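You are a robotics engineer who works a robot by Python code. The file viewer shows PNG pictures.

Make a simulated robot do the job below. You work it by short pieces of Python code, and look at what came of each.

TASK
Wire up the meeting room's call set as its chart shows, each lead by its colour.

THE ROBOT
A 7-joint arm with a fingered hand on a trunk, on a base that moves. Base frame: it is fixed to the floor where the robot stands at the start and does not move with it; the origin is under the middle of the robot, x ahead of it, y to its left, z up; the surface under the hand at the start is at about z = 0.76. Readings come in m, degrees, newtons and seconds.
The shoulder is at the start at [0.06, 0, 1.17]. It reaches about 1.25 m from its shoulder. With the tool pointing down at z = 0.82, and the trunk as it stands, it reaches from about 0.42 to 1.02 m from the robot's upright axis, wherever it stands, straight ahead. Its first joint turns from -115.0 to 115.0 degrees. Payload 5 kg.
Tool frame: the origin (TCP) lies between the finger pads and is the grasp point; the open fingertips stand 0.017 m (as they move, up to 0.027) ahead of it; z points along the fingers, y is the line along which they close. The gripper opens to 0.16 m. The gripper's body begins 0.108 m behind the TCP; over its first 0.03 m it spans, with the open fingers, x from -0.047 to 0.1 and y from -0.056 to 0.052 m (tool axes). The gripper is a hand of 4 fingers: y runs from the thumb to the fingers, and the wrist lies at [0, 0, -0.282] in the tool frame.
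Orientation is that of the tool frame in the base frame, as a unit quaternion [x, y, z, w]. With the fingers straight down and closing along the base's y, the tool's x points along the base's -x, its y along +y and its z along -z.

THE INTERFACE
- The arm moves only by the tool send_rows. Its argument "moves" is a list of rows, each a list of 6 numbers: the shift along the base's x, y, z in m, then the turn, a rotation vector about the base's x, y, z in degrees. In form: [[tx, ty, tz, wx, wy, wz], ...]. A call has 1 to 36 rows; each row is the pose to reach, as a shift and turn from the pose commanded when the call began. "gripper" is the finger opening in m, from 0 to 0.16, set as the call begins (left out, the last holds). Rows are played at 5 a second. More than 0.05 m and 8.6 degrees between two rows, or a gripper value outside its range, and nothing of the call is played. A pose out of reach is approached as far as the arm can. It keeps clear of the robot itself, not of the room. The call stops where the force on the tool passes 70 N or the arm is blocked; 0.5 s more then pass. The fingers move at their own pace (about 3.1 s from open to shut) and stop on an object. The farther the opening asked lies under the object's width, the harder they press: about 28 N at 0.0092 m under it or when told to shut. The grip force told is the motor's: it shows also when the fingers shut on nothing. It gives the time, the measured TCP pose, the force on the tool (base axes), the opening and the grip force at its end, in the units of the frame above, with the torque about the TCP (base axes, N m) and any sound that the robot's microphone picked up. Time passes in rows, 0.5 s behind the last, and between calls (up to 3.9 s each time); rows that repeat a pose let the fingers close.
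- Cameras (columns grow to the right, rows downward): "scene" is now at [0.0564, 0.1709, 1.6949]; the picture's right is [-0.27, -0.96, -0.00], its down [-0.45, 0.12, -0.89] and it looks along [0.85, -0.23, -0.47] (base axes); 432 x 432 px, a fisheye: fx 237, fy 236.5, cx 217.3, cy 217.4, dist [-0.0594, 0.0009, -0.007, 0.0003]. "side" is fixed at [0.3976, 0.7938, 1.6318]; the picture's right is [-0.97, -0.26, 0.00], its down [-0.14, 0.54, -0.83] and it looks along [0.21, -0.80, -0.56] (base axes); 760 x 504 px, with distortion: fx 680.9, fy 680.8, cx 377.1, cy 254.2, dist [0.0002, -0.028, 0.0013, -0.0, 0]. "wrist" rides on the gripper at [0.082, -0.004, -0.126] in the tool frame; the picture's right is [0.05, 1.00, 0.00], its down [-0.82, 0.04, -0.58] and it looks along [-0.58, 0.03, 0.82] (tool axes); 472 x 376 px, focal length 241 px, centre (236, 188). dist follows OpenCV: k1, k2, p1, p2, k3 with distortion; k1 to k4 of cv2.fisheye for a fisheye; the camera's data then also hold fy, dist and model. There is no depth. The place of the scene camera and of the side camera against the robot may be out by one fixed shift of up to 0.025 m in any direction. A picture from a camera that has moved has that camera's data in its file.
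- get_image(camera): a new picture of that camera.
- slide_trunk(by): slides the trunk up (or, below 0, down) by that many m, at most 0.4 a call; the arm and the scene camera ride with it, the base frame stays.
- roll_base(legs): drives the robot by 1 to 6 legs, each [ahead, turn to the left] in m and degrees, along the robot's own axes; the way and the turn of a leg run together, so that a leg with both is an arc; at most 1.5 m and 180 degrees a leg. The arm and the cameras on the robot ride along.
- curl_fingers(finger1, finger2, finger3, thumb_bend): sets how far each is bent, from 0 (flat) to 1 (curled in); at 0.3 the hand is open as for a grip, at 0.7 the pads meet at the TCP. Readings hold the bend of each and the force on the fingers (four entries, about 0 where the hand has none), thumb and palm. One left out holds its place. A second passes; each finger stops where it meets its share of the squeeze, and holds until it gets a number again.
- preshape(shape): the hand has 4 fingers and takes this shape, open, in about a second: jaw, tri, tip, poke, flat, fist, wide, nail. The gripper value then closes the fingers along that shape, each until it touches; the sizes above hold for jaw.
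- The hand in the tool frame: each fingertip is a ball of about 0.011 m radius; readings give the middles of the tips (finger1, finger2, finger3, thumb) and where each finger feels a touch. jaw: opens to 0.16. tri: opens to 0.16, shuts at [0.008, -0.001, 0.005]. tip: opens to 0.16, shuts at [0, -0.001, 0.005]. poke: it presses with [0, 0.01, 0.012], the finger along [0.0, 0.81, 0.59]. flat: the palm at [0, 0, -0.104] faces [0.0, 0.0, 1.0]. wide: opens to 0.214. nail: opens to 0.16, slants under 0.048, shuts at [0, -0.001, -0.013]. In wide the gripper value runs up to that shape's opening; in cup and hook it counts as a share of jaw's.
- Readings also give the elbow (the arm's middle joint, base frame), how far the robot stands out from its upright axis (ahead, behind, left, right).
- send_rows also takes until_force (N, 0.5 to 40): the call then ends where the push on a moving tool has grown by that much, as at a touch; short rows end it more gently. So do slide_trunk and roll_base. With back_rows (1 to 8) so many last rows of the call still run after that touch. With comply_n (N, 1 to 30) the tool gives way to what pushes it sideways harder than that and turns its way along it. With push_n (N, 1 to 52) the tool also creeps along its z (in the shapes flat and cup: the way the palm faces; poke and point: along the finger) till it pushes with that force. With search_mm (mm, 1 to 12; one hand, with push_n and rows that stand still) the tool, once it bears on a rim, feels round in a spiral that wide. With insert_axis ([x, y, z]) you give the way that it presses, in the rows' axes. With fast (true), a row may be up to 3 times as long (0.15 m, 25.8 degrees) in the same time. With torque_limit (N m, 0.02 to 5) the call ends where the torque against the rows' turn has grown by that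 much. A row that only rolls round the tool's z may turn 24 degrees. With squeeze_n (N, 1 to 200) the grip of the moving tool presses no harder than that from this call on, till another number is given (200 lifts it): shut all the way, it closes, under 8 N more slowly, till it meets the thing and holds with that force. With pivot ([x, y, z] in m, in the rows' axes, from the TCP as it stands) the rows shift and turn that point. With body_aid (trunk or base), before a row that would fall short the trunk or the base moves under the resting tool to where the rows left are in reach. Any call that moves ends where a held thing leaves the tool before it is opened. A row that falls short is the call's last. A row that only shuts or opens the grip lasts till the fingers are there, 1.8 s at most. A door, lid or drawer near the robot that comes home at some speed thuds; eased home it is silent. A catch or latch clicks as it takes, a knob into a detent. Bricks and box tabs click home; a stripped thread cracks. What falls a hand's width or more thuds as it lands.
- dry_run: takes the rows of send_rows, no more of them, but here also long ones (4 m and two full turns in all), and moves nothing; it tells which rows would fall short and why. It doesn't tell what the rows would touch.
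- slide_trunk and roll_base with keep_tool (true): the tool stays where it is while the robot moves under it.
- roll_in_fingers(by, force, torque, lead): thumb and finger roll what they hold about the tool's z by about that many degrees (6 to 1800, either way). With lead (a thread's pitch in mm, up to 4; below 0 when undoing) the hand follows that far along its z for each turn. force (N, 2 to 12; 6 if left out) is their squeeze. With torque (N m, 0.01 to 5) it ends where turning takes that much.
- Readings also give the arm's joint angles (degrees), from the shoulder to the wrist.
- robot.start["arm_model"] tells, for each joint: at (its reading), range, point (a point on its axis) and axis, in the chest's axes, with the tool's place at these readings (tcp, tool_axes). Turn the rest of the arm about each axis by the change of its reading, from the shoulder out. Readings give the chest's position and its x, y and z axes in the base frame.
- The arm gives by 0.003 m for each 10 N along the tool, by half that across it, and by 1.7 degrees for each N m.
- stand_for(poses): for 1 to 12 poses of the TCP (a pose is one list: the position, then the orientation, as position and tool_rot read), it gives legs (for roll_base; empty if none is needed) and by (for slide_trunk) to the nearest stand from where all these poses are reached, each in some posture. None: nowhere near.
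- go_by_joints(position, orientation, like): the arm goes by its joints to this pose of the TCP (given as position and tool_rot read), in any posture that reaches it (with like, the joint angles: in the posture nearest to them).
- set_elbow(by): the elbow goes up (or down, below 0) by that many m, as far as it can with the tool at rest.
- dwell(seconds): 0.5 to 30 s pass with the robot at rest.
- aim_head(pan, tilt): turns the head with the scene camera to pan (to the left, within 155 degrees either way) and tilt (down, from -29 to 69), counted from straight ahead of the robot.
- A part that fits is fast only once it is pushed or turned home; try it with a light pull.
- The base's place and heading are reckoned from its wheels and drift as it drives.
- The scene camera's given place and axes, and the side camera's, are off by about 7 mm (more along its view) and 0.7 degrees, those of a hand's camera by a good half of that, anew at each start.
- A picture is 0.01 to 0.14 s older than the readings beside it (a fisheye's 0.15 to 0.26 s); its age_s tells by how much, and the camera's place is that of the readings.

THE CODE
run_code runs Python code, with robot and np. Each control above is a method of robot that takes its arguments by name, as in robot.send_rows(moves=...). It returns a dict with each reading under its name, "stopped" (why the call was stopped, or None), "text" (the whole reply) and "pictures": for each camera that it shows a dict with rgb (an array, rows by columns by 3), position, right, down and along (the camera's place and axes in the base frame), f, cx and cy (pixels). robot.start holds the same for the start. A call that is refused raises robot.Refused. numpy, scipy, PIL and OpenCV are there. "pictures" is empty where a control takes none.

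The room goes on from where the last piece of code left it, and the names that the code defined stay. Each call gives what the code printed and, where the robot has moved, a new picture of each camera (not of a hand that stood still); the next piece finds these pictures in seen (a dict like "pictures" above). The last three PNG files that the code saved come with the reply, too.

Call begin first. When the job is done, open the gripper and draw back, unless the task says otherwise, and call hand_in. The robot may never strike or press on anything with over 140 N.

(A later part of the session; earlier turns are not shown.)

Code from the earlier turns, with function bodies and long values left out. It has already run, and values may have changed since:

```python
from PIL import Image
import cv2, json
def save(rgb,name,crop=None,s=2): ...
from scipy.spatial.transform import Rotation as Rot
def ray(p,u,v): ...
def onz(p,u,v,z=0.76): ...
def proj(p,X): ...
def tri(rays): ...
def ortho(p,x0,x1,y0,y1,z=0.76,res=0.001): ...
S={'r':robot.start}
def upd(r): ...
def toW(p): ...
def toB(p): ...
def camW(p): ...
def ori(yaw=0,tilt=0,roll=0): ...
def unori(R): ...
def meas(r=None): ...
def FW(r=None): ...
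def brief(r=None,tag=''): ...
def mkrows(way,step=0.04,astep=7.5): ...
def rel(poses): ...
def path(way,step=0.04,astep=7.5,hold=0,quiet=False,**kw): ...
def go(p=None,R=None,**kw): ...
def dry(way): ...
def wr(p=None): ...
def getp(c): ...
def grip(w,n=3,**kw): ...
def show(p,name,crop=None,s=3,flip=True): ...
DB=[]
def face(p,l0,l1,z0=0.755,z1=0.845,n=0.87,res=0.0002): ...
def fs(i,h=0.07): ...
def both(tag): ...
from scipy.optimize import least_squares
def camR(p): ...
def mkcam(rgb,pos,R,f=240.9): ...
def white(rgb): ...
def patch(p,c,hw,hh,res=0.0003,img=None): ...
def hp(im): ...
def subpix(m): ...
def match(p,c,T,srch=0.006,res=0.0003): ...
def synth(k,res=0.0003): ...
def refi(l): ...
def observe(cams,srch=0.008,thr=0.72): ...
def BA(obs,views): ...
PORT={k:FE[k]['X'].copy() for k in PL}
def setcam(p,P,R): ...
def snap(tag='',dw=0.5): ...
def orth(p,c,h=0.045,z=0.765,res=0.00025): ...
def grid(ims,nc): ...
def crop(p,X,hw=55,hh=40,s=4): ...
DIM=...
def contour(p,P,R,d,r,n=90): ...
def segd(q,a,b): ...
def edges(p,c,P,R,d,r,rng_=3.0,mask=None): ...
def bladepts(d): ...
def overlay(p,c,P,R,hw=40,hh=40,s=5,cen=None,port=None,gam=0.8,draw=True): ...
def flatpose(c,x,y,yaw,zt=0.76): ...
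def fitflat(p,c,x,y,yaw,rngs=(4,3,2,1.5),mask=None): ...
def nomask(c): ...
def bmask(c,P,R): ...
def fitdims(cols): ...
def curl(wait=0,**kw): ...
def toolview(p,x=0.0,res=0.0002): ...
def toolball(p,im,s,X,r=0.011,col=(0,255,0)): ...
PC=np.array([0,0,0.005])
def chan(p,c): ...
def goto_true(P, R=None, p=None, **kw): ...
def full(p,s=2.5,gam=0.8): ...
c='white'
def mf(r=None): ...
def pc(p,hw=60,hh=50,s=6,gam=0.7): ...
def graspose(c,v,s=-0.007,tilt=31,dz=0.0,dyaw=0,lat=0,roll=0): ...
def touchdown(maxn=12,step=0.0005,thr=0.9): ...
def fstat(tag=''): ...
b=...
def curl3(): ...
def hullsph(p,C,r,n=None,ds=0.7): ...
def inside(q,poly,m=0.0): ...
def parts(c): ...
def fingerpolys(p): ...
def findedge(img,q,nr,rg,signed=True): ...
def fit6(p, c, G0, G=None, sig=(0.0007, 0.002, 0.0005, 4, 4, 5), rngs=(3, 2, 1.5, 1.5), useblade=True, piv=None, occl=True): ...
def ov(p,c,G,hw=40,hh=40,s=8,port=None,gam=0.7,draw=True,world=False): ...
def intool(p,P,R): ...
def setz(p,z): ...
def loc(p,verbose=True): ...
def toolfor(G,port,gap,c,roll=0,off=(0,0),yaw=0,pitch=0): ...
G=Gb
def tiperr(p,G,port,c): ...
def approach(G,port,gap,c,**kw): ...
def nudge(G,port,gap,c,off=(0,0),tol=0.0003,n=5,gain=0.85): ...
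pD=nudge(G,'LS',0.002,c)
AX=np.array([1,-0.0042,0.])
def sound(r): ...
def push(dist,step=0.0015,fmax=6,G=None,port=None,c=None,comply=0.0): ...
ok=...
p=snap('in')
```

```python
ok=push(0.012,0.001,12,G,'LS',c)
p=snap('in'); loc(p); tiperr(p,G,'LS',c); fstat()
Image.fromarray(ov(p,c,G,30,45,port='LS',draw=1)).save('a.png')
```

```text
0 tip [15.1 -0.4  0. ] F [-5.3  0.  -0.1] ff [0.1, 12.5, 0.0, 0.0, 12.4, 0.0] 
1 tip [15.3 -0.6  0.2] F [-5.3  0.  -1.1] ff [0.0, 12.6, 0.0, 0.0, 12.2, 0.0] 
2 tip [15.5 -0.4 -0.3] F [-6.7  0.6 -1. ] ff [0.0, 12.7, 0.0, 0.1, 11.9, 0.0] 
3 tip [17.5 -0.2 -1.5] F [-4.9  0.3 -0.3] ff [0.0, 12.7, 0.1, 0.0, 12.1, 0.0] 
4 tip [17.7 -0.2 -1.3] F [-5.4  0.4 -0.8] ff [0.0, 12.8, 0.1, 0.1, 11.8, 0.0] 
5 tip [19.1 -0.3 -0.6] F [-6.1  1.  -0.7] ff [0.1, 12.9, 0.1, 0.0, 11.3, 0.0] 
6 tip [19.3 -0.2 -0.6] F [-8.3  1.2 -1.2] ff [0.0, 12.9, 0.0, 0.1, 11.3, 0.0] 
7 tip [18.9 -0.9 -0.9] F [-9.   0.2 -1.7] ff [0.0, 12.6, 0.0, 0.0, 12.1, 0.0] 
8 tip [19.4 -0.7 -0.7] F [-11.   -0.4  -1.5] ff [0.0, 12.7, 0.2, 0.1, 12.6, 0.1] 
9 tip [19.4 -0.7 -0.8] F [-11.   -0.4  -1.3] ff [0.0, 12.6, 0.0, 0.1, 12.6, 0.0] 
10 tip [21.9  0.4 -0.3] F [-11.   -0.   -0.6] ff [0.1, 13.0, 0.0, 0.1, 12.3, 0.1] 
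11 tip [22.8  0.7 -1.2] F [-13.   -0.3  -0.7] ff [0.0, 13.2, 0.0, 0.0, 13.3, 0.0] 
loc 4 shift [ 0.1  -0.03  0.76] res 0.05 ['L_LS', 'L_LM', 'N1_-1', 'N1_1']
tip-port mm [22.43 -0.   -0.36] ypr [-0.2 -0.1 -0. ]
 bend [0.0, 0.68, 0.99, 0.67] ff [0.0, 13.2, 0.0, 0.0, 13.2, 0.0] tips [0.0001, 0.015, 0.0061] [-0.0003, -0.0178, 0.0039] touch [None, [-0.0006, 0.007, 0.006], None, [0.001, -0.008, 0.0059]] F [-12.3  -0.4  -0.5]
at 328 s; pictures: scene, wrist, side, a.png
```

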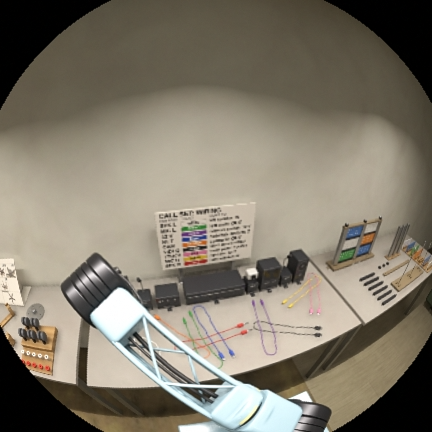

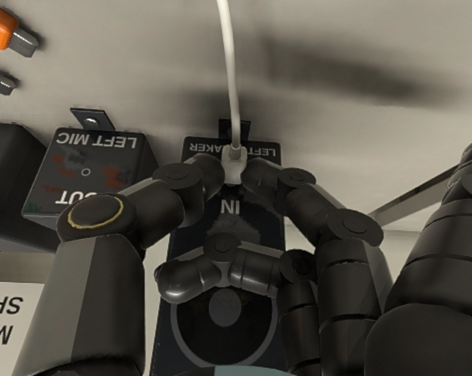

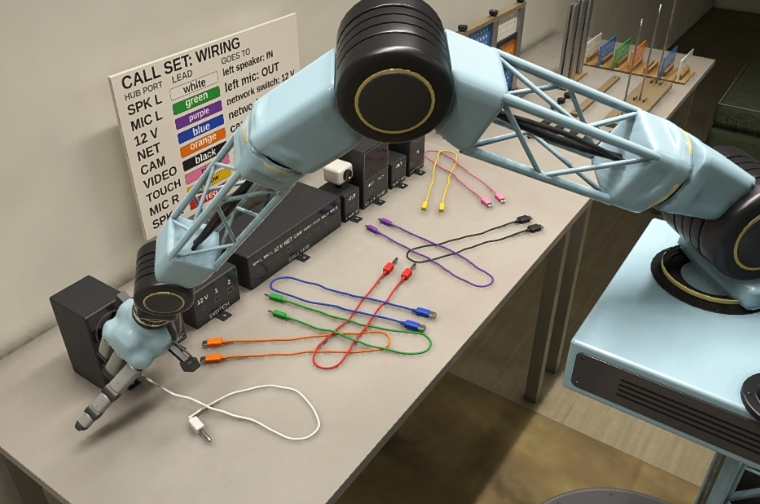

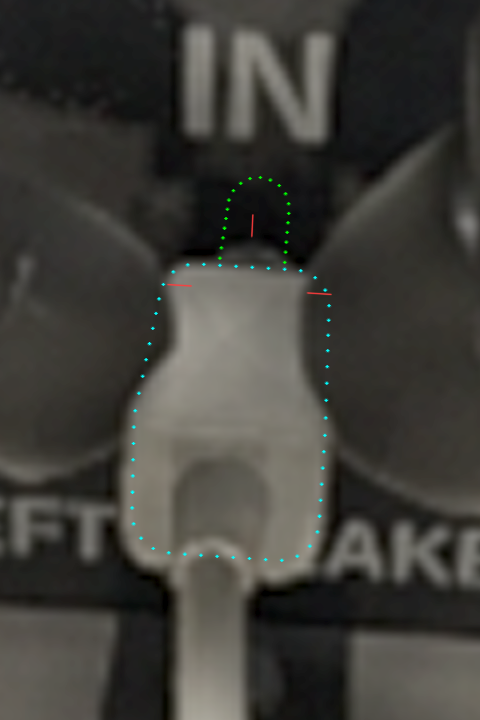

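```python
ok=push(0.008,0.001,20,G,'LS',c)
p=snap('in'); loc(p); tiperr(p,G,'LS',c); fstat()
G2=fit6(p,c,G,sig=(0.003,0.002,0.001,4,2,3),useblade=False,rngs=(4,3,2,1.5)); tiperr(p,G2,'LS',c)
ps=getp('side')
Image.fromarray(np.hstack([ov(p,c,G2,30,45,port='LS',draw=1),crop(ps,PORT['LS'],45,45,8)[::-1,::-1]])).save('a.png')
```

```text
0 tip [24.2  0.4 -0.2] F [-13.1  -0.4  -1.2] ff [0.0, 12.6, 0.0, 0.1, 12.7, 0.1] 
1 tip [23.7  0.7 -1.4] F [-13.6  -0.8   0.2] ff [0.0, 12.7, 0.1, 0.0, 13.4, 0.0] 
2 tip [23.8  0.7 -0.1] F [-13.6  -0.9   0. ] ff [0.1, 12.5, 0.0, 0.1, 13.1, 0.1] 
3 tip [29.6  0.9  3.5] F [-5.8  1.7  2.9] ff [0.1, 9.0, 0.0, 0.1, 7.5, 0.0] 
4 tip [29.6  1.   3.4] F [-2.3  2.1  4.6] ff [0.0, 9.1, 0.0, 0.0, 8.1, 0.0] 
5 tip [29.9  1.1  3.2] F [-5.5  1.2  5. ] ff [0.0, 8.8, 0.0, 0.0, 9.5, 0.1] 
6 tip [31.3  2.3  2.1] F [-5.9  1.6  5.2] ff [0.0, 9.7, 0.1, 0.0, 8.6, 0.0] 
7 tip [32.8  1.4  3.4] F [-6.8  2.4  5.4] ff [0.0, 10.2, 0.0, 0.1, 8.5, 0.0] 
loc 4 shift [-0.31 -0.45  0.41] res 0.06 ['L_LS', 'L_LM', 'N1_-1', 'N1_1']
tip-port mm [32.57  1.06  3.21] ypr [-0.3  0.   0.2]
 bend [0.0, 0.71, 1.0, 0.38] ff [0.0, 10.1, 0.1, 0.0, 8.2, 0.0] tips [-0.0001, 0.0085, 0.0024] [0.0005, -0.0158, 0.0033] touch [None, [0.0046, 0.0051, 0.0118], None, [0.0001, -0.0127, 0.0162]] F [-6.5  2.6  5.4]
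fit6 d(mm) [-2.54 -0.81 -0.63] rot(r,p,y) [3.7 0.2 2.1] res 0.37 n 20 0
tip-port mm [29.97  2.71  2.53] ypr [ 1.9 -0.1  3.9]
at 337 s; pictures: scene, wrist, side, a.png
```

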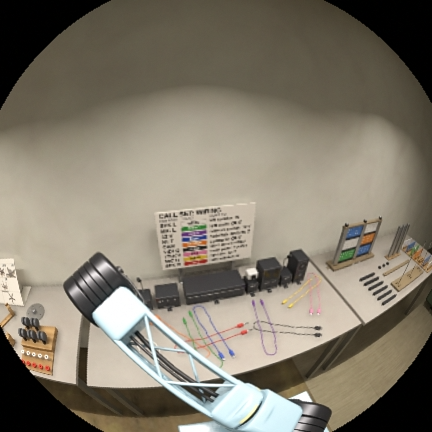

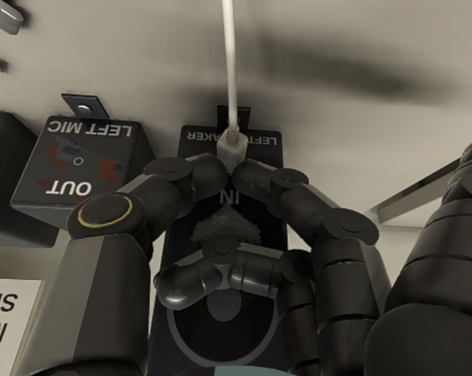

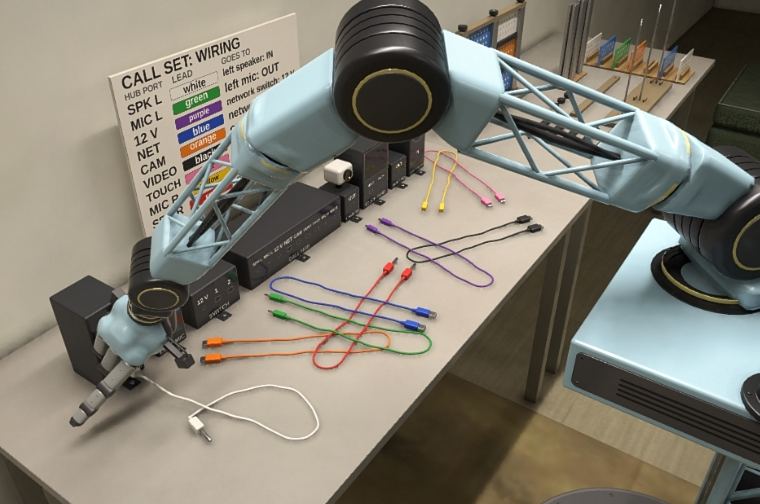

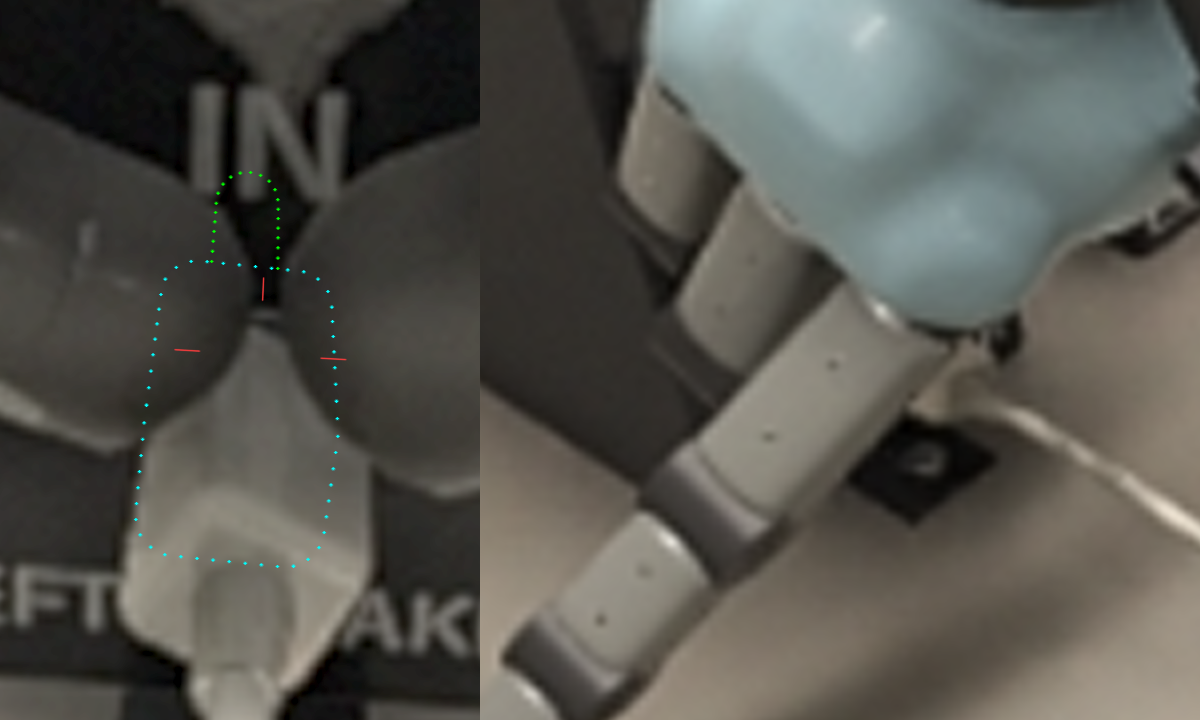

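```python
go(S['cmd'][0]+[-0.003,0,0.0],quiet=True)
curl(0.5,finger2=0.61,thumb_bend=0.61); fstat('open')
go(S['cmd'][0]+[-0.025,0,0.012],step=0.005); fstat()
p=snap('look'); loc(p)
def portpose(port,out,roll=0,pitch=0,yaw=0):
    R=Rot.from_euler('ZYX',[-0.24+yaw,-pitch,roll],degrees=True); return PORT[port]-R.apply([out,0,0]),R
def fitport(p,c,port,out=0.005,roll=0,rngs=(4,3,2,1.5),free=(1,1,1,1),occl=True):
    x=np.array([out,roll,0,0.]); fp=fingerpolys(p) if occl else []; body,blade,rl=parts(c); ch=chan(p,c) if c!='white' else p['rgb'].astype(np.float32).mean(2)
    x0=x.copy(); sig=np.array([0.02,60 if DIM[c][6] else 2,1.0,1.0])
    for rg in rngs:
        P,R=portpose(port,*x); B=hullsph(p,P+R.apply(body[0]),body[1],ds=1.0); C=hullsph(p,P+R.apply(rl[0]),rl[1],30)
        ok=~inside(B[0],C[0],1.2)
        for f in fp: ok&=~inside(B[0],f,1.5)
        e,gm=findedge(ch,B[0],B[1],rg,c!='black'); ok&=gm>5
        E,N,XL=e[ok],B[1][ok],R.inv().apply(B[2][ok]-P)
        def f(z):
            P,R=portpose(port,*z[:4]); return np.r_[(((proj(p,P+R.apply(XL))-E)*N).sum(1)+z[4])/0.4,(z[:4]-x0)/sig,z[4]/0.1]
        s=least_squares(f,np.r_[x,0],loss='soft_l1',x_scale=[.001,5,1,1,.2]); x=s.x[:4]
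    print('fitport',port,'out mm %.1f roll %.1f pitch %.1f yaw %.1f'%(x[0]*1000,*x[1:]),'res',np.median(abs(s.fun[:-5])*.4).round(2),len(E))
    return x
best=fitport(p,c,'LS',0.008,30); best2=fitport(p,c,'LS',0.008,-30)
ps=getp('side')
Image.fromarray(np.hstack([ov(p,c,portpose('LS',*best),30,45,port='LS',world=True),ov(p,c,portpose('LS',*best2),30,45,port='LS',world=True),crop(ps,PORT['LS'],35,45,8)[::-1,::-1]])).save('a.png')
```

```text
open bend [0.0, 0.61, 1.0, 0.62] ff [0.0, 0.0, 0.1, 0.0, 0.1, 0.1] tips [0.0007, 0.029, 0.006] [0.0004, -0.0272, 0.0031] touch None F [-0.1  0.3 -0.2]
 t 340.0 stop None p [0.8189 0.4192 0.826 ] ytr [ 1.5 30.6 -0.4] F [ 0.  -0.6  0.9] M [0.06 0.03 0.  ] w 0.1426 gf 0.1
 bend [0.0, 0.61, 1.0, 0.62] ff [0.1, 0.0, 0.1, 0.0, 0.0, 0.0] tips [0.0007, 0.029, 0.006] [0.0004, -0.0272, 0.0031] touch None F [ 0.  -0.6  0.9]
loc 4 shift [ 0.45 -0.19  0.6 ] res 0.04 ['L_LS', 'L_LM', 'N1_-1', 'N1_1']
fitport LS out mm 8.3 roll 26.1 pitch 2.6 yaw 0.6 res 0.09 84
fitport LS out mm 8.5 roll -63.5 pitch 2.2 yaw 0.6 res 0.07 82
at 340 s; pictures: scene, wrist, side, a.png
```

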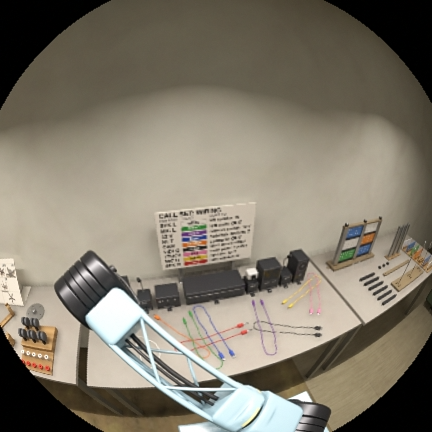

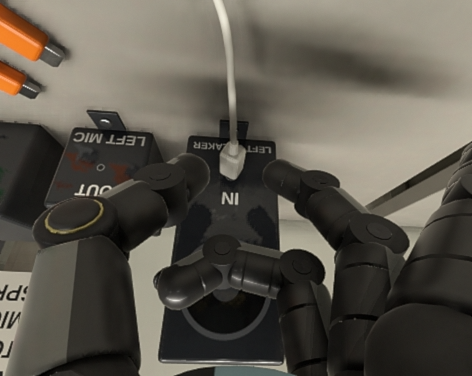

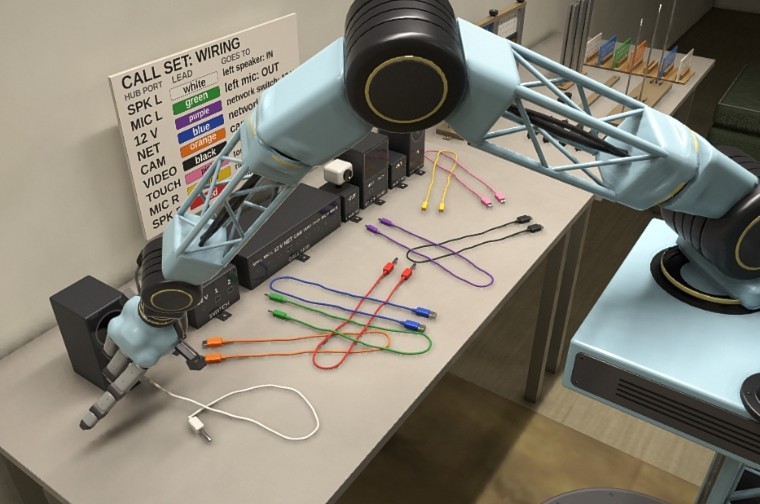

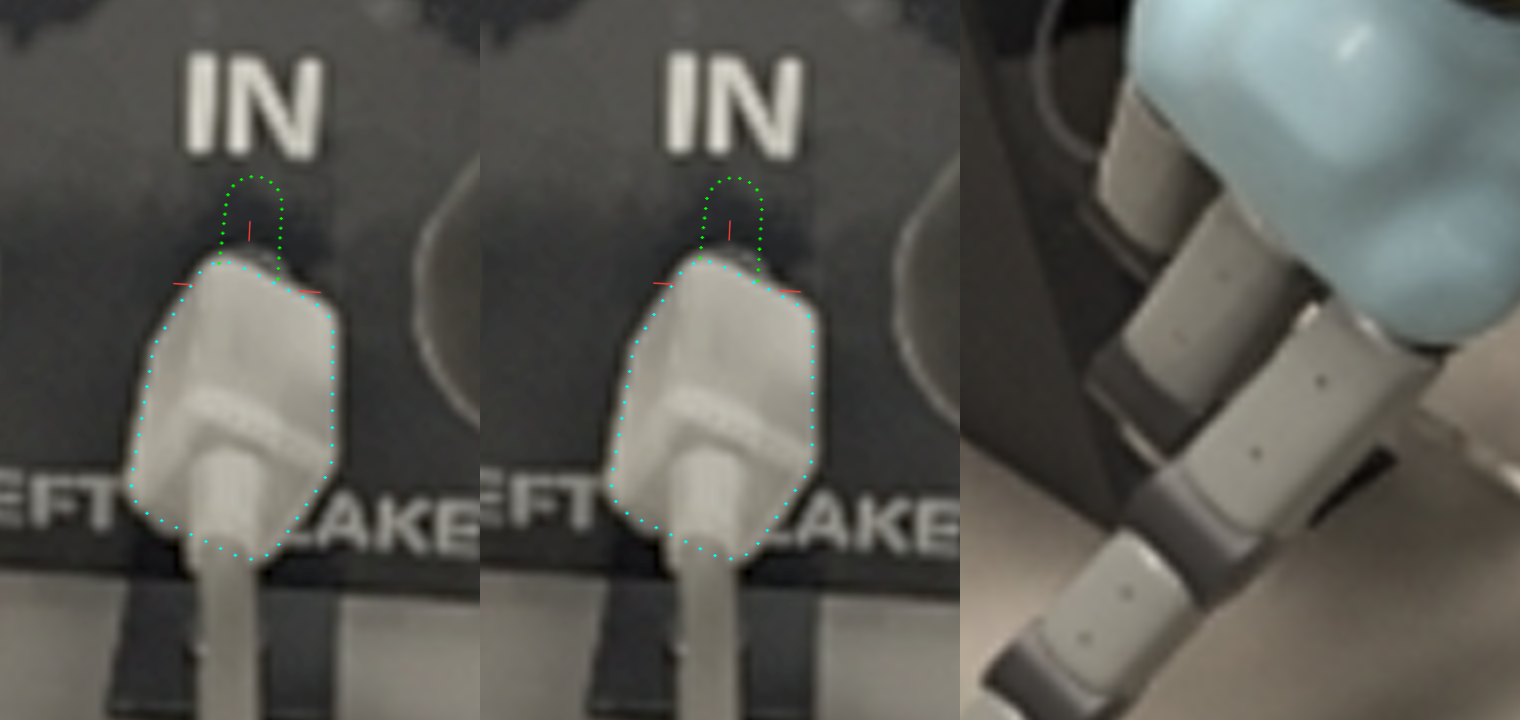

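```python
def pinchat(X,R): return np.array(X)-R.apply(PC)
def pinchW(p=None):
    P,R=meas() if p is None else p['pose']; return P+R.apply(PC)
def push2(port,c,dist,step=0.001,fmax=25,lat=8):
    for k in range(int(round(dist/step))):
        r=go(S['cmd'][0]+AX*step,hold=3,quiet=True); f=mf(); snd=sound(r)
        print(k,'pinch',((pinchW()-PORT[port])*1000).round(1),'F',f.round(1),'ff',r['finger forces'],r['bend'],snd or '')
        if -f[0]>fmax or np.hypot(f[1],f[2])>lat or r['stopped'] or r['finger forces'][2]>2 : return False
    return True
R=p['pose'][1]
X0=PORT['LS']+[-0.0087-0.028-0.013,0,0.001]
goto_true(pinchat(X0+[0,0,0.012],R),step=0.005,quiet=True)
curl(0.5,finger2=0.655,thumb_bend=0.655)
goto_true(pinchat(X0,R),step=0.004,hold=2)
p=snap('str'); loc(p); print((pinchW(p)-PORT['LS'])*1000)
goto_true(pinchat(X0,R),step=0.004,hold=2)
curl(0.5,finger2=0.68,thumb_bend=0.68); fstat()
p=snap('str'); loc(p); print((pinchW(p)-PORT['LS'])*1000)
push2('LS',c,0.010,0.001,12)
p2=snap('str'); loc(p2); fstat()
Image.fromarray(np.hstack([pc(p),pc(p2)])).save('a.png')
```

```text
t 344.0 stop None p [0.8154 0.4188 0.8057] ytr [ 1.4 30.5 -0.5] F [ 0.4 -0.8  0. ] M [-0.02 -0.03  0.  ] w 0.1388 gf 0.0
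loc 3 shift [ 0.27 -0.05  0.8 ] res 0.06 ['L_LS', 'N1_-1', 'N1_1']
[-48.9413  -0.2082   1.2237]
 t 345.2 stop None p [0.8141 0.4195 0.8052] ytr [ 1.4 30.5 -0.5] F [-0.9  0.2  0.6] M [ 0.01 -0.01  0.03] w 0.1388 gf 0.0
 bend [0.0, 0.68, 1.0, 0.67] ff [0.1, 0.0, 0.0, 0.0, 0.0, 0.0] tips [-0.0003, 0.0139, 0.0065] [0.0, -0.0176, 0.0043] touch None F [ 0.   0.2 -0.2]
loc 3 shift [ 0.21 -0.07  0.37] res 0.03 ['L_LS', 'N1_-1', 'N1_1']
[-49.8332   0.3265   0.8751]
0 pinch [-50.1   0.5   0.1] F [ 0.2 -0.2 -0.3] ff [0.0, 0.1, 0.0, 0.0, 0.0, 0.1] [0.0, 0.68, 1.0, 0.67] 
1 pinch [-49.2   1.    0.4] F [ 0.  -0.1  0. ] ff [0.0, 0.0, 0.0, 0.1, 0.0, 0.1] [0.0, 0.68, 1.0, 0.67] 
2 pinch [-48.    0.    0.2] F [-0.4 -0.2  0.1] ff [0.0, 0.0, 0.0, 0.0, 1.1, 0.0] [0.0, 0.68, 1.0, 0.69] 
3 pinch [-47.6   1.1  -0.1] F [-0.5 -0.3  0.3] ff [0.0, 0.0, 0.0, 0.0, 0.7, 0.0] [0.0, 0.68, 1.0, 0.68] 
4 pinch [-46.1   1.5   0.8] F [-2.  -1.2 -0.2] ff [0.0, 0.1, 0.0, 0.0, 2.6, 0.0] [0.0, 0.68, 1.0, 0.68] 
5 pinch [-45.3  -1.6   2.6] F [-3.3 -1.3  0.3] ff [0.0, 0.9, 0.0, 0.1, 9.2, 0.1] [0.0, 0.67, 1.0, 0.69] 
 t 355.3 stop stopped in row 4: the held thing left the tool; the commanded pose is now the measured one p [0.8209 0.4168 0.8079] ytr [ 1.3 30.5 -0.5] F [-4.  -3.3  3.2] M [ 0.    0.   -0.07] w 0.132 gf 2.9
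6 pinch [-43.4  -2.2   2.8] F [-3.3 -0.2  0.9] ff [0.0, 0.1, 0.0, 0.0, 5.6, 0.1] [0.0, 0.65, 1.0, 0.7] 
loc 3 shift [ 0.13 -1.31  0.5 ] res 0.05 ['L_LS', 'N1_-1', 'N1_1']
 bend [0.0, 0.69, 1.0, 0.66] ff [0.1, 1.6, 0.1, 0.1, 1.6, 0.0] tips [0.0, 0.0133, 0.0053] [0.0003, -0.0171, 0.0008] touch [None, [-0.0046, 0.0086, 0.0119], None, [-0.0068, -0.01, 0.0067]] F [-2.1 -2.4  0.9]
at 356 s; pictures: scene, wrist, side, a.png
```

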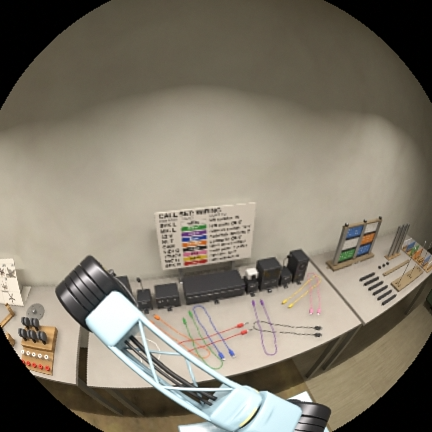

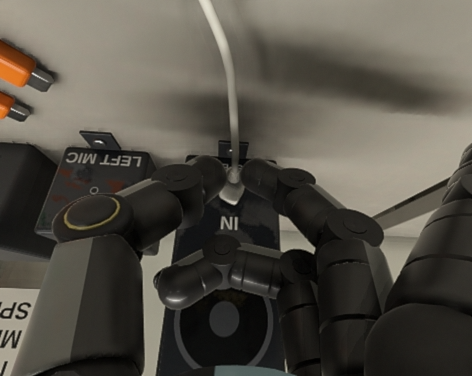

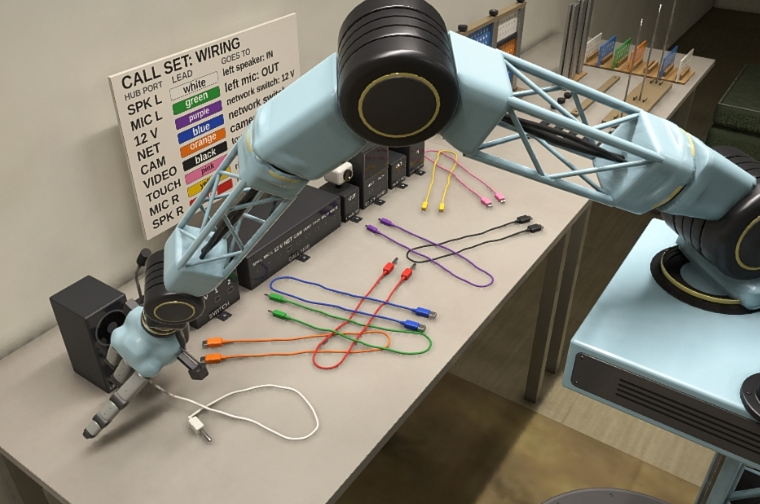

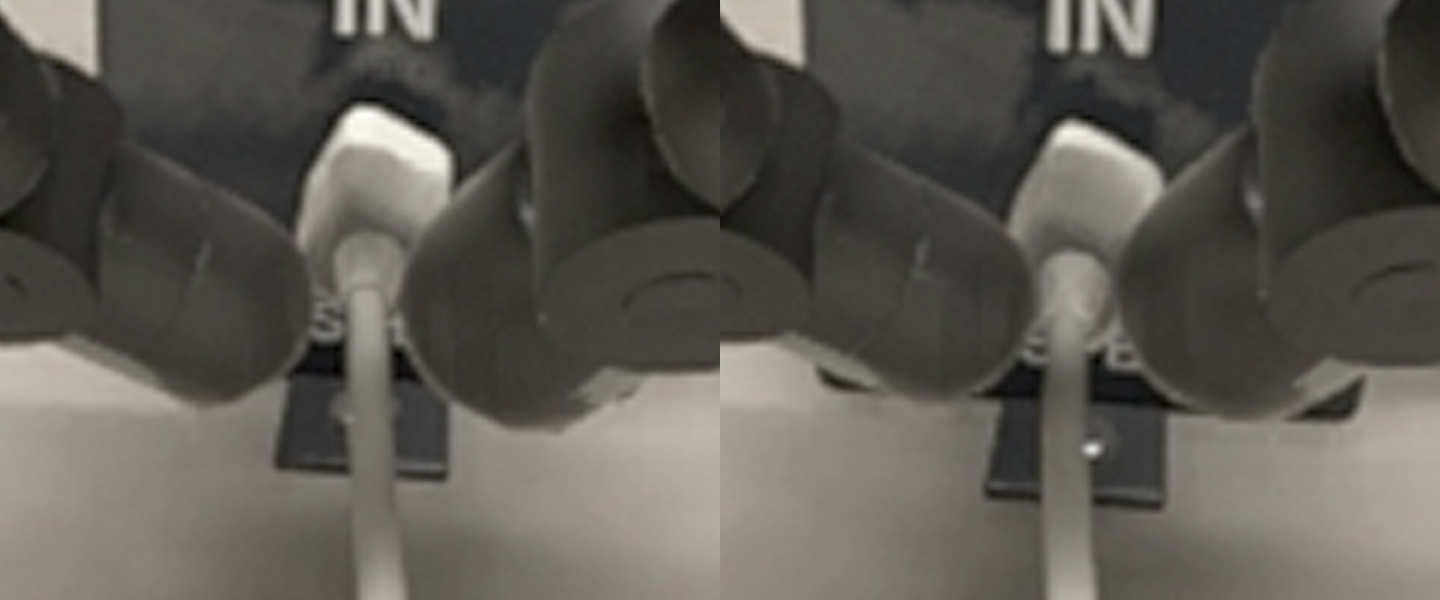

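```python
curl(0.3,finger2=0.64,thumb_bend=0.64)
go(S['cmd'][0]+[-0.015,0,0.02],step=0.006,quiet=True)
grip(0.016,5); fstat()
p=snap('str'); loc(p); b=fitport(p,c,'LS',0.008,30)
X0=PORT['LS']+[-b[0]-0.028-0.014,0,0.0005]
goto_true(pinchat(X0,R),step=0.004,hold=2)
grip(0.007,4); fstat()
p=snap('str'); loc(p); print((pinchW(p)-PORT['LS'])*1000)
goto_true(pinchat(X0,R),step=0.004,hold=2)
push2('LS',c,0.020,0.001,20)
p2=snap('str'); loc(p2); fstat()
Image.fromarray(np.hstack([pc(p),pc(p2)])).save('a.png')
```

```text
Traceback (most recent call last):
  File "code33", line 2, in <module>
    curl(0.3,finger2=0.64,thumb_bend=0.64)
    ~~~~^^^^^^^^^^^^^^^^^^^^^^^^^^^^^^^^^^
  File "code15", line 7, in curl
    if wait: r=upd(robot.dwell(seconds=wait))
                   ~~~~~~~~~~~^^^^^^^^^^^^^^
Refused: 0.3 is not a number from 0.5 to 30
at 357 s; pictures: scene, wrist, side
```

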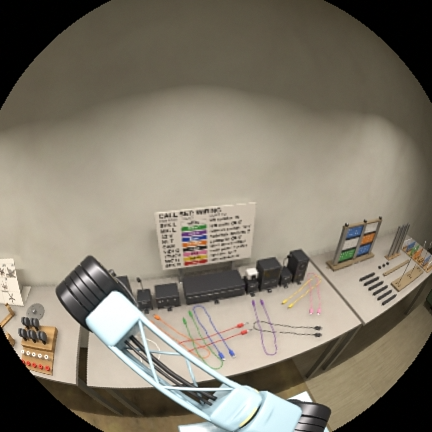

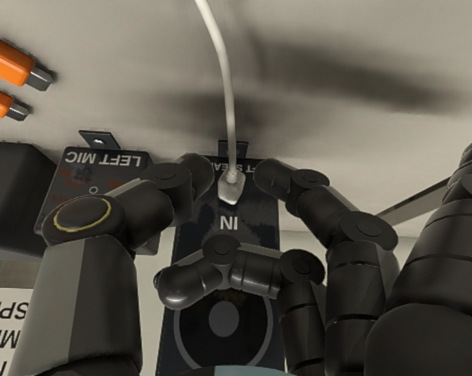

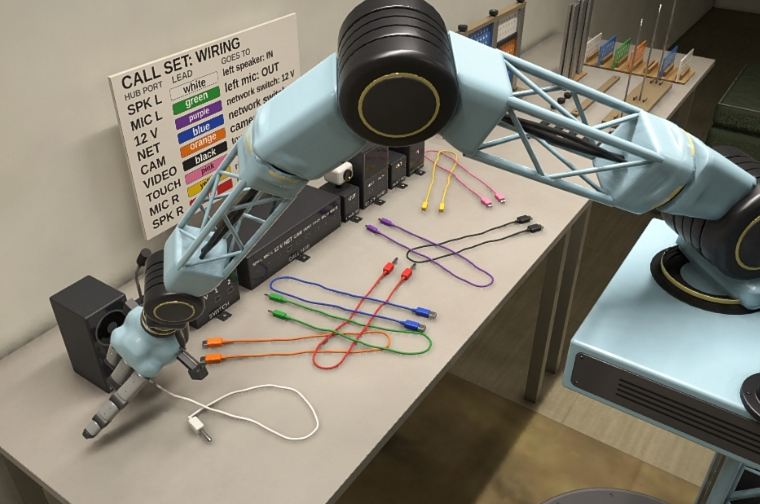

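```python
go(S['cmd'][0]+[-0.015,0,0.02],step=0.006,quiet=True)
grip(0.016,5); fstat()
p=snap('str'); loc(p); b=fitport(p,c,'LS',0.008,30)
X0=PORT['LS']+[-b[0]-0.028-0.014,0,0.0005]
goto_true(pinchat(X0,R),step=0.004,hold=2)
grip(0.007,4); fstat()
p=snap('str'); loc(p); print((pinchW(p)-PORT['LS'])*1000)
goto_true(pinchat(X0,R),step=0.004,hold=2)
push2('LS',c,0.020,0.001,20)
p2=snap('str'); loc(p2); fstat()
Image.fromarray(np.hstack([pc(p),pc(p2)])).save('a.png')
```

```text
bend [0.01, 0.66, 0.01, 0.66] ff [0.0, 0.1, 0.0, 0.0, 0.1, 0.0] tips [-0.0002, 0.0188, 0.0061] [-0.0004, -0.0215, 0.0048] touch None F [-0.   0.2  0.1]
loc 4 shift [ 0.6  -0.49  0.43] res 0.03 ['L_LS', 'N0_-1', 'N1_-1', 'N1_1']
fitport LS out mm 6.7 roll 25.9 pitch 2.2 yaw 0.4 res 0.14 76
 t 362.2 stop None p [0.8151 0.4185 0.805 ] ytr [ 1.6 30.6 -0.4] F [ 0.6  0.1 -0.7] M [-0.02  0.   -0.04] w 0.0146 gf 0.0
 bend [0.13, 0.7, 0.13, 0.68] ff [0.1, 0.7, 0.0, 0.0, 0.4, 0.0] tips [0.0002, 0.0111, 0.0062] [0.0005, -0.0147, 0.0037] touch [None, [-0.0026, 0.0011, 0.0073], None, [-0.0025, -0.0044, 0.0068]] F [-0.4  0.1  0. ]
loc 3 shift [ 0.35 -0.27  0.46] res 0.04 ['L_LS', 'N1_-1', 'N1_1']
[-49.0914   0.3614   0.1322]
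 t 365.3 stop None p [0.8155 0.4184 0.8052] ytr [ 1.6 30.6 -0.4] F [-2.1 -0.3  0.6] M [-0.01  0.02  0.  ] w 0.0037 gf 0.1
0 pinch [-47.6   0.6   0.7] F [-1.1 -0.6  0.4] ff [0.1, 0.8, 0.1, 0.1, 0.6, 0.0] [0.06, 0.69, 0.06, 0.68] 
1 pinch [-47.8   0.4  -1.2] F [-2.3 -0.4  0.6] ff [0.1, 1.0, 0.0, 0.0, 1.6, 0.1] [0.06, 0.69, 0.06, 0.68] 
2 pinch [-48.1  -0.3  -1.5] F [-4.2 -0.3  0.5] ff [0.0, 1.3, 0.0, 0.0, 2.9, 0.0] [0.06, 0.69, 0.06, 0.68] 
3 pinch [-47.8  -0.4  -1.6] F [-5.  -0.3  0.5] ff [0.0, 1.6, 0.0, 0.1, 3.5, 0.0] [0.06, 0.69, 0.06, 0.68] 
4 pinch [-47.5  -0.5  -1.6] F [-6.7 -0.1  0.6] ff [0.1, 2.4, 0.0, 0.0, 4.7, 0.0] [0.06, 0.69, 0.06, 0.68] 
5 pinch [-45.    0.5  -0.2] F [-7.8 -1.   0.3] ff [0.1, 2.3, 0.0, 0.0, 5.8, 0.0] [0.06, 0.69, 0.06, 0.68] 
6 pinch [-44.5   0.1  -0.6] F [-8.6 -0.5  0.5] ff [0.2, 2.7, 0.0, 0.0, 6.1, 0.0] [0.06, 0.69, 0.06, 0.68] 
7 pinch [-45.2  -0.4   0.4] F [-9.4 -1.   0.5] ff [0.0, 2.6, 0.1, 0.0, 6.7, 0.1] [0.06, 0.69, 0.06, 0.68] 
8 pinch [-43.1   0.3  -1.1] F [-9.7 -0.8  0.9] ff [0.0, 2.6, 0.1, 0.0, 7.1, 0.0] [0.06, 0.69, 0.06, 0.68] 
9 pinch [-43.1   0.6  -0.4] F [-9.8 -0.8  1. ] ff [0.0, 2.9, 0.1, 0.0, 6.6, 0.0] [0.06, 0.69, 0.06, 0.68] 
10 pinch [-41.7   1.1  -1.6] F [-9.3 -1.1  0.9] ff [0.0, 2.5, 0.0, 0.0, 7.0, 0.1] [0.06, 0.69, 0.06, 0.68] 
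11 pinch [-41.1   0.7  -1.2] F [-9.8 -1.6  0.9] ff [0.0, 2.3, 0.1, 0.0, 7.5, 0.1] [0.06, 0.69, 0.06, 0.68] 
12 pinch [-40.2   2.    0.4] F [-9.3 -1.8  0.9] ff [0.0, 2.1, 0.0, 0.0, 7.6, 0.0] [0.06, 0.69, 0.06, 0.68] 
13 pinch [-40.2   2.    0.4] F [-9.6 -1.6  0.6] ff [0.0, 2.1, 0.0, 0.0, 7.6, 0.0] [0.06, 0.69, 0.06, 0.68] 
14 pinch [-38.2   1.6   0.3] F [-9.2 -1.9  0.5] ff [0.0, 2.0, 0.1, 0.0, 7.5, 0.0] [0.06, 0.69, 0.06, 0.68] ['heard: snap']
15 pinch [-38.    0.8  -0.4] F [-10.   -1.4   1.2] ff [0.1, 2.7, 0.0, 0.1, 7.7, 0.0] [0.06, 0.69, 0.06, 0.68] 
16 pinch [-37.7   0.9  -0.2] F [-12.7  -1.5   1.1] ff [0.0, 3.3, 0.1, 0.0, 9.4, 0.0] [0.06, 0.69, 0.06, 0.68] 
17 pinch [-37.7   0.9  -0.1] F [-13.5  -2.1   0.9] ff [0.0, 3.5, 0.0, 0.1, 10.0, 0.1] [0.06, 0.69, 0.06, 0.68] 
18 pinch [-37.4   0.8  -0.1] F [-15.2  -1.8   0.8] ff [0.0, 4.2, 0.0, 0.1, 11.1, 0.0] [0.06, 0.69, 0.06, 0.68] 
19 pinch [-36.8   0.6   0.1] F [-16.6  -2.8   0.9] ff [0.0, 4.1, 0.0, 0.1, 12.2, 0.0] [0.06, 0.69, 0.06, 0.68] 
loc 3 shift [ 0.21 -0.15  0.48] res 0.02 ['L_LS', 'N1_-1', 'N1_1']
 bend [0.06, 0.69, 0.06, 0.68] ff [0.0, 4.1, 0.0, 0.0, 12.4, 0.0] tips [-0.0003, 0.0121, 0.0054] [-0.0001, -0.0156, 0.0032] touch [None, [-0.005, 0.0071, 0.0116], None, [-0.0076, -0.011, 0.0077]] F [-16.2  -2.8   1.3]
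at 384 s; pictures: scene, wrist, side, a.png
```

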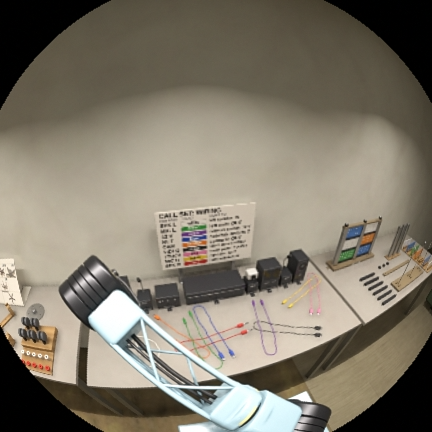

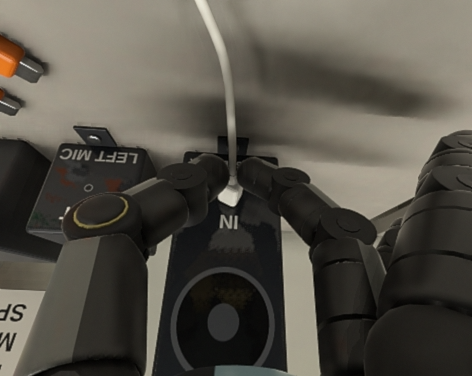

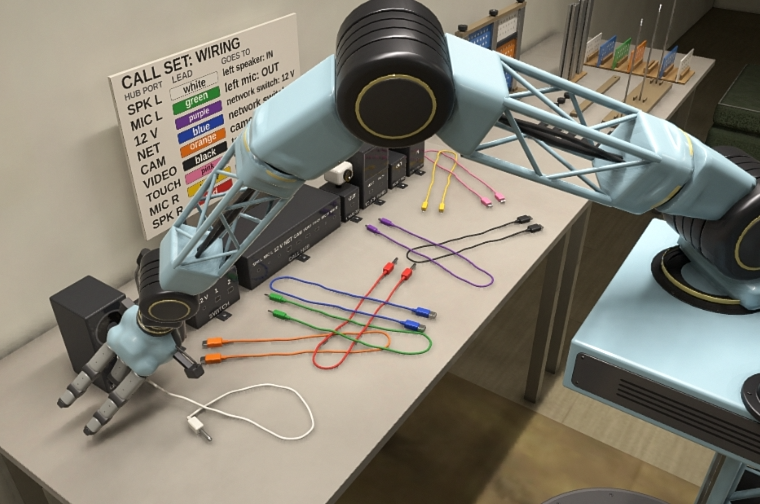

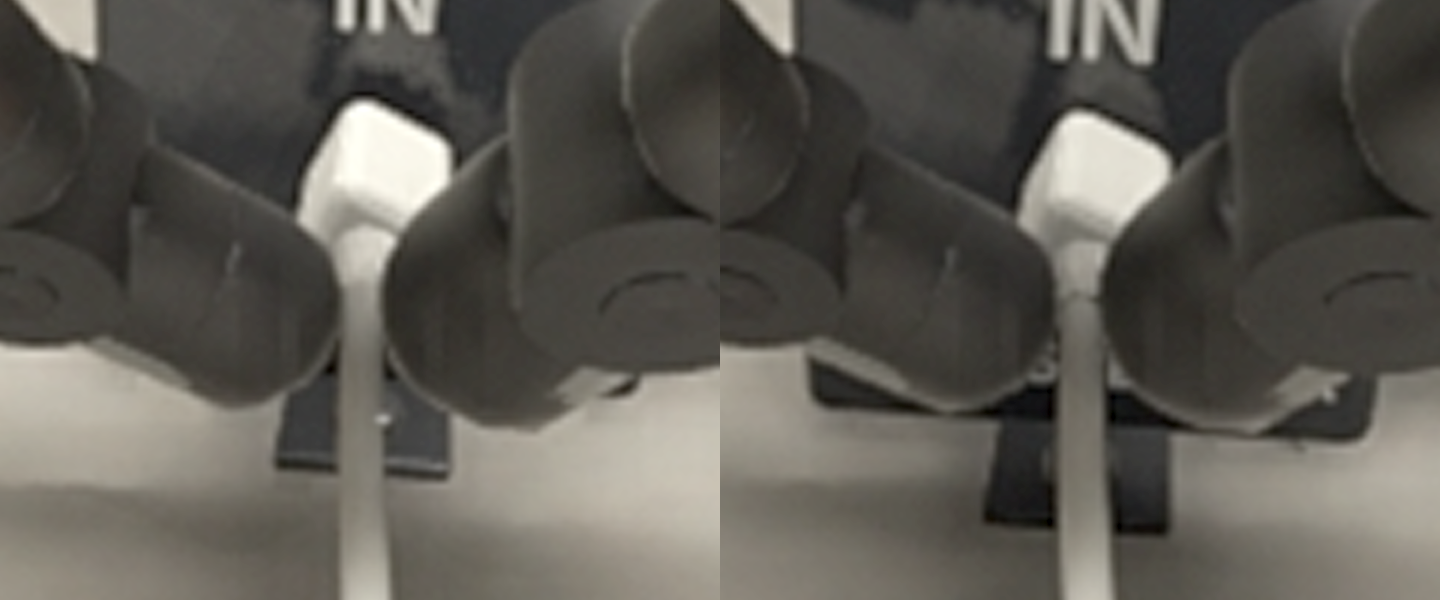

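```python
go(S['cmd'][0]+[-0.009,0,0],step=0.003,quiet=True); grip(0.02,3)
go(S['cmd'][0]+[-0.012,0,0.025],step=0.006,quiet=True)
p=snap('look'); loc(p); b=fitport(p,c,'LS',0.001,26)
im1=ov(p,c,portpose('LS',*b),30,45,port='LS',world=True)
go((0.76,0.42,0.90),ori(0,15),quiet=True); grip(0.10,3)
go((0.66,0.38,0.88),ori(0,0)); p=snap('top')
Image.fromarray(np.hstack([im1,orth(p,(0.66,0.36),0.216,res=0.0006)])).save('a.png')
```

```text
loc 5 shift [ 0.08 -0.58 -0.44] res 0.03 ['L_LS', 'L_LM', 'N0_-1', 'N1_-1', 'N1_1']
fitport LS out mm -0.3 roll 24.2 pitch 1.0 yaw -0.1 res 0.06 76
 t 392.7 stop None p [0.6581 0.3819 0.8805] ytr [0.2 0.3 0.3] F [ 0.3 -0.4 -0.8] M [0.   0.02 0.  ] w 0.0968 gf 0.0
at 393 s; pictures: scene, wrist, side, a.png
```

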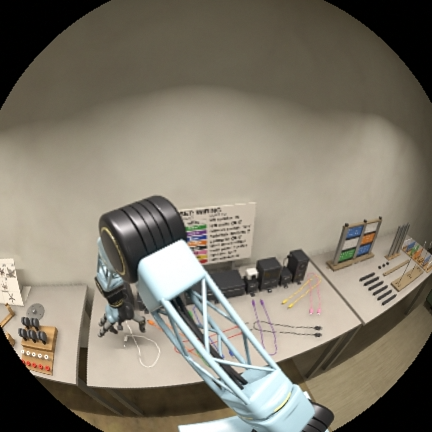

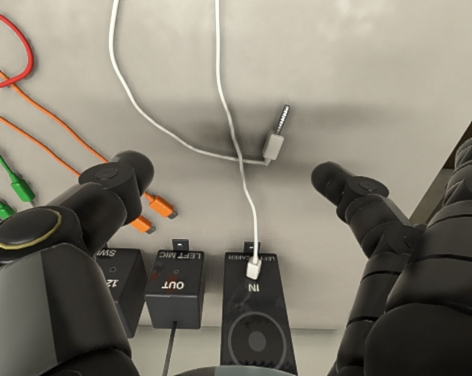

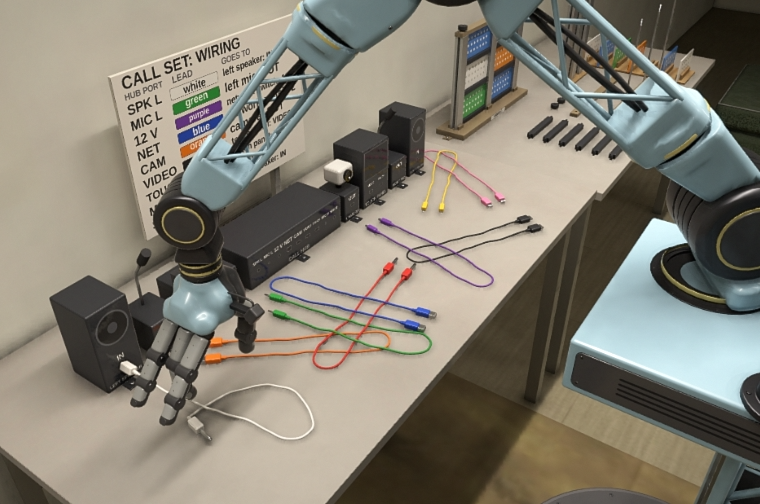

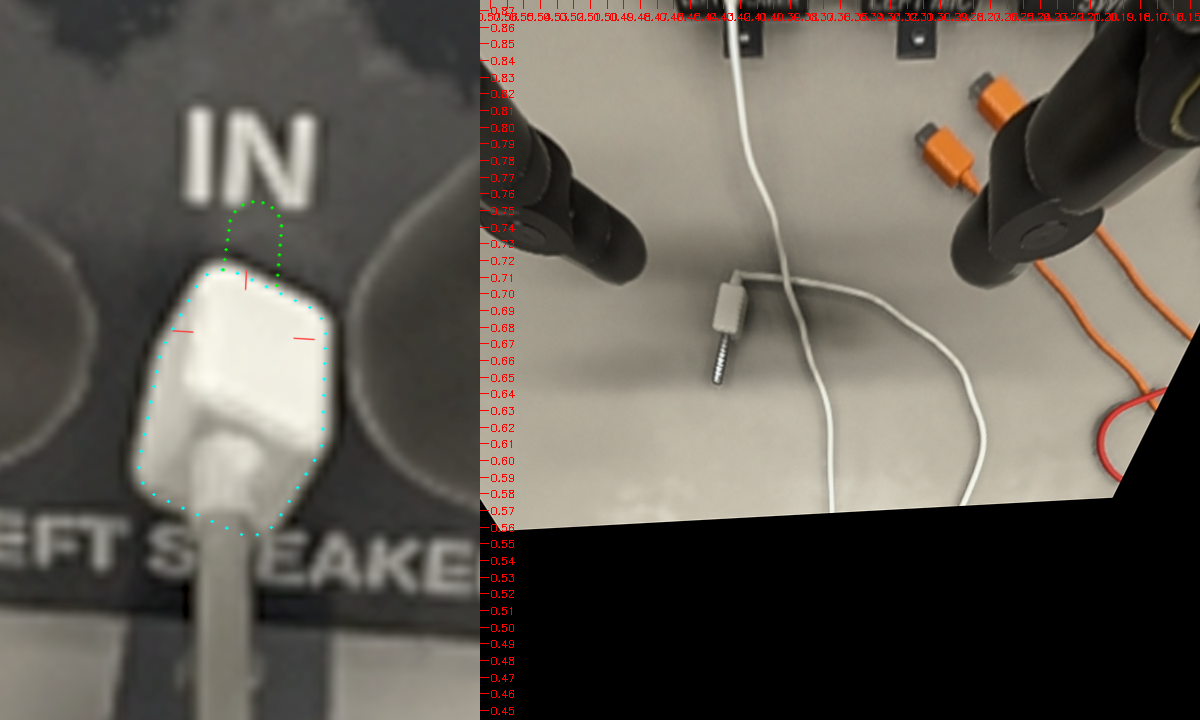

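```python
def ZTf(t): t=np.radians(t); return 0.76+0.0195*np.cos(t)+0.008*np.sin(t)-0.0003
def graspose(c,v,s=-0.007,tilt=31,dz=0.0,dyaw=0,lat=0,roll=0):
    R=ori(v[2]+dyaw,tilt,roll); d=Rot.from_euler('z',v[2],degrees=True).apply([-DIM[c][0]-s,lat,0])
    P=np.array([v[0]+d[0],v[1]+d[1],0])-R.apply(PC); P[2]=ZTf(tilt)+dz; return P,R
def orth(p,c,h=0.045,z=0.765,res=0.00025,tick=None):
    tick=tick or (0.01 if res<0.00035 else 0.05)
    xs=c[0]-np.arange(-round(h/res),round(h/res))*res; ys=c[1]-np.arange(-round(h/res),round(h/res))*res
    Xg,Yg=np.meshgrid(xs,ys,indexing='ij')
    uv=proj(p,np.c_[Xg.ravel(),Yg.ravel(),np.full(Xg.size,z)]).astype(np.float32)
    im=np.ascontiguousarray(cv2.remap(p['rgb'],uv[:,0].reshape(Xg.shape),uv[:,1].reshape(Xg.shape),cv2.INTER_CUBIC))
    for x in np.arange(np.ceil((c[0]-h)/tick)*tick,c[0]+h,tick):
        r=int(round((c[0]+h-x)/res)); cv2.line(im,(0,r),(8,r),(255,0,0),1); cv2.putText(im,'%.2f'%x,(10,r+4),0,0.4,(255,0,0),1)
    for y in np.arange(np.ceil((c[1]-h)/tick)*tick,c[1]+h,tick):
        cc=int(round((c[1]+h-y)/res)); cv2.line(im,(cc,0),(cc,8),(255,0,0),1); cv2.putText(im,'%.2f'%y,(cc-14,20),0,0.4,(255,0,0),1)
    return im
def yawpath(P,yaw,tilt,roll=0,n=None,mid=None):
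    # way points that turn through yaw in the given (unwrapped) sense
    P0,Rc=S['cmd']; a0=unori(Rc); a0[0]+=360*np.round((S.get('yaw',0)-a0[0])/360)
    n=n or max(1,int(np.ceil(abs(yaw-a0[0])/30)))
    return [(P0+(np.array(P)-P0)*k/n,ori(*(a0+(np.array([yaw,tilt,roll])-a0)*k/n))) for k in range(1,n+1)]
def goy(P,yaw,tilt,roll=0,check=True,**kw):
    w=yawpath(P,yaw,tilt,roll)
    if check:
        t=dry(w)
        if not t.startswith('every row'): print(t); raise Exception('not in reach')
    r=path(w,**kw); S['yaw']=yaw; return r
S['yaw']=0
v,e,n=fitflat(p,c,0.676,0.428,172,rngs=(5,4,3,2)); print(v,e,n)
P,R=graspose(c,v,tilt=12,dz=0.04)
print(dry(yawpath((0.68,0.41,0.88),v[2],12)+[(P,R)]))
```

```text
[  0.6786   0.4305 159.6324] 0.8862703368883622 71
would fall short: row 6, 7 (row 6: joint 7 at its end (1 is at the shoulder); short by 0.001 m and 3.0 degrees; another posture of the arm reaches the last pose; with body_aid the robot looks for a place from which the rows are in reach)
fingertips at the last pose, as now bent (base frame): [[0.839, 0.016, 0.827], [0.855, 0.087, 0.813], [0.794, 0.053, 0.84], [0.933, 0.18, 0.815]]
at 393 s; pictures: scene, wrist, side
```

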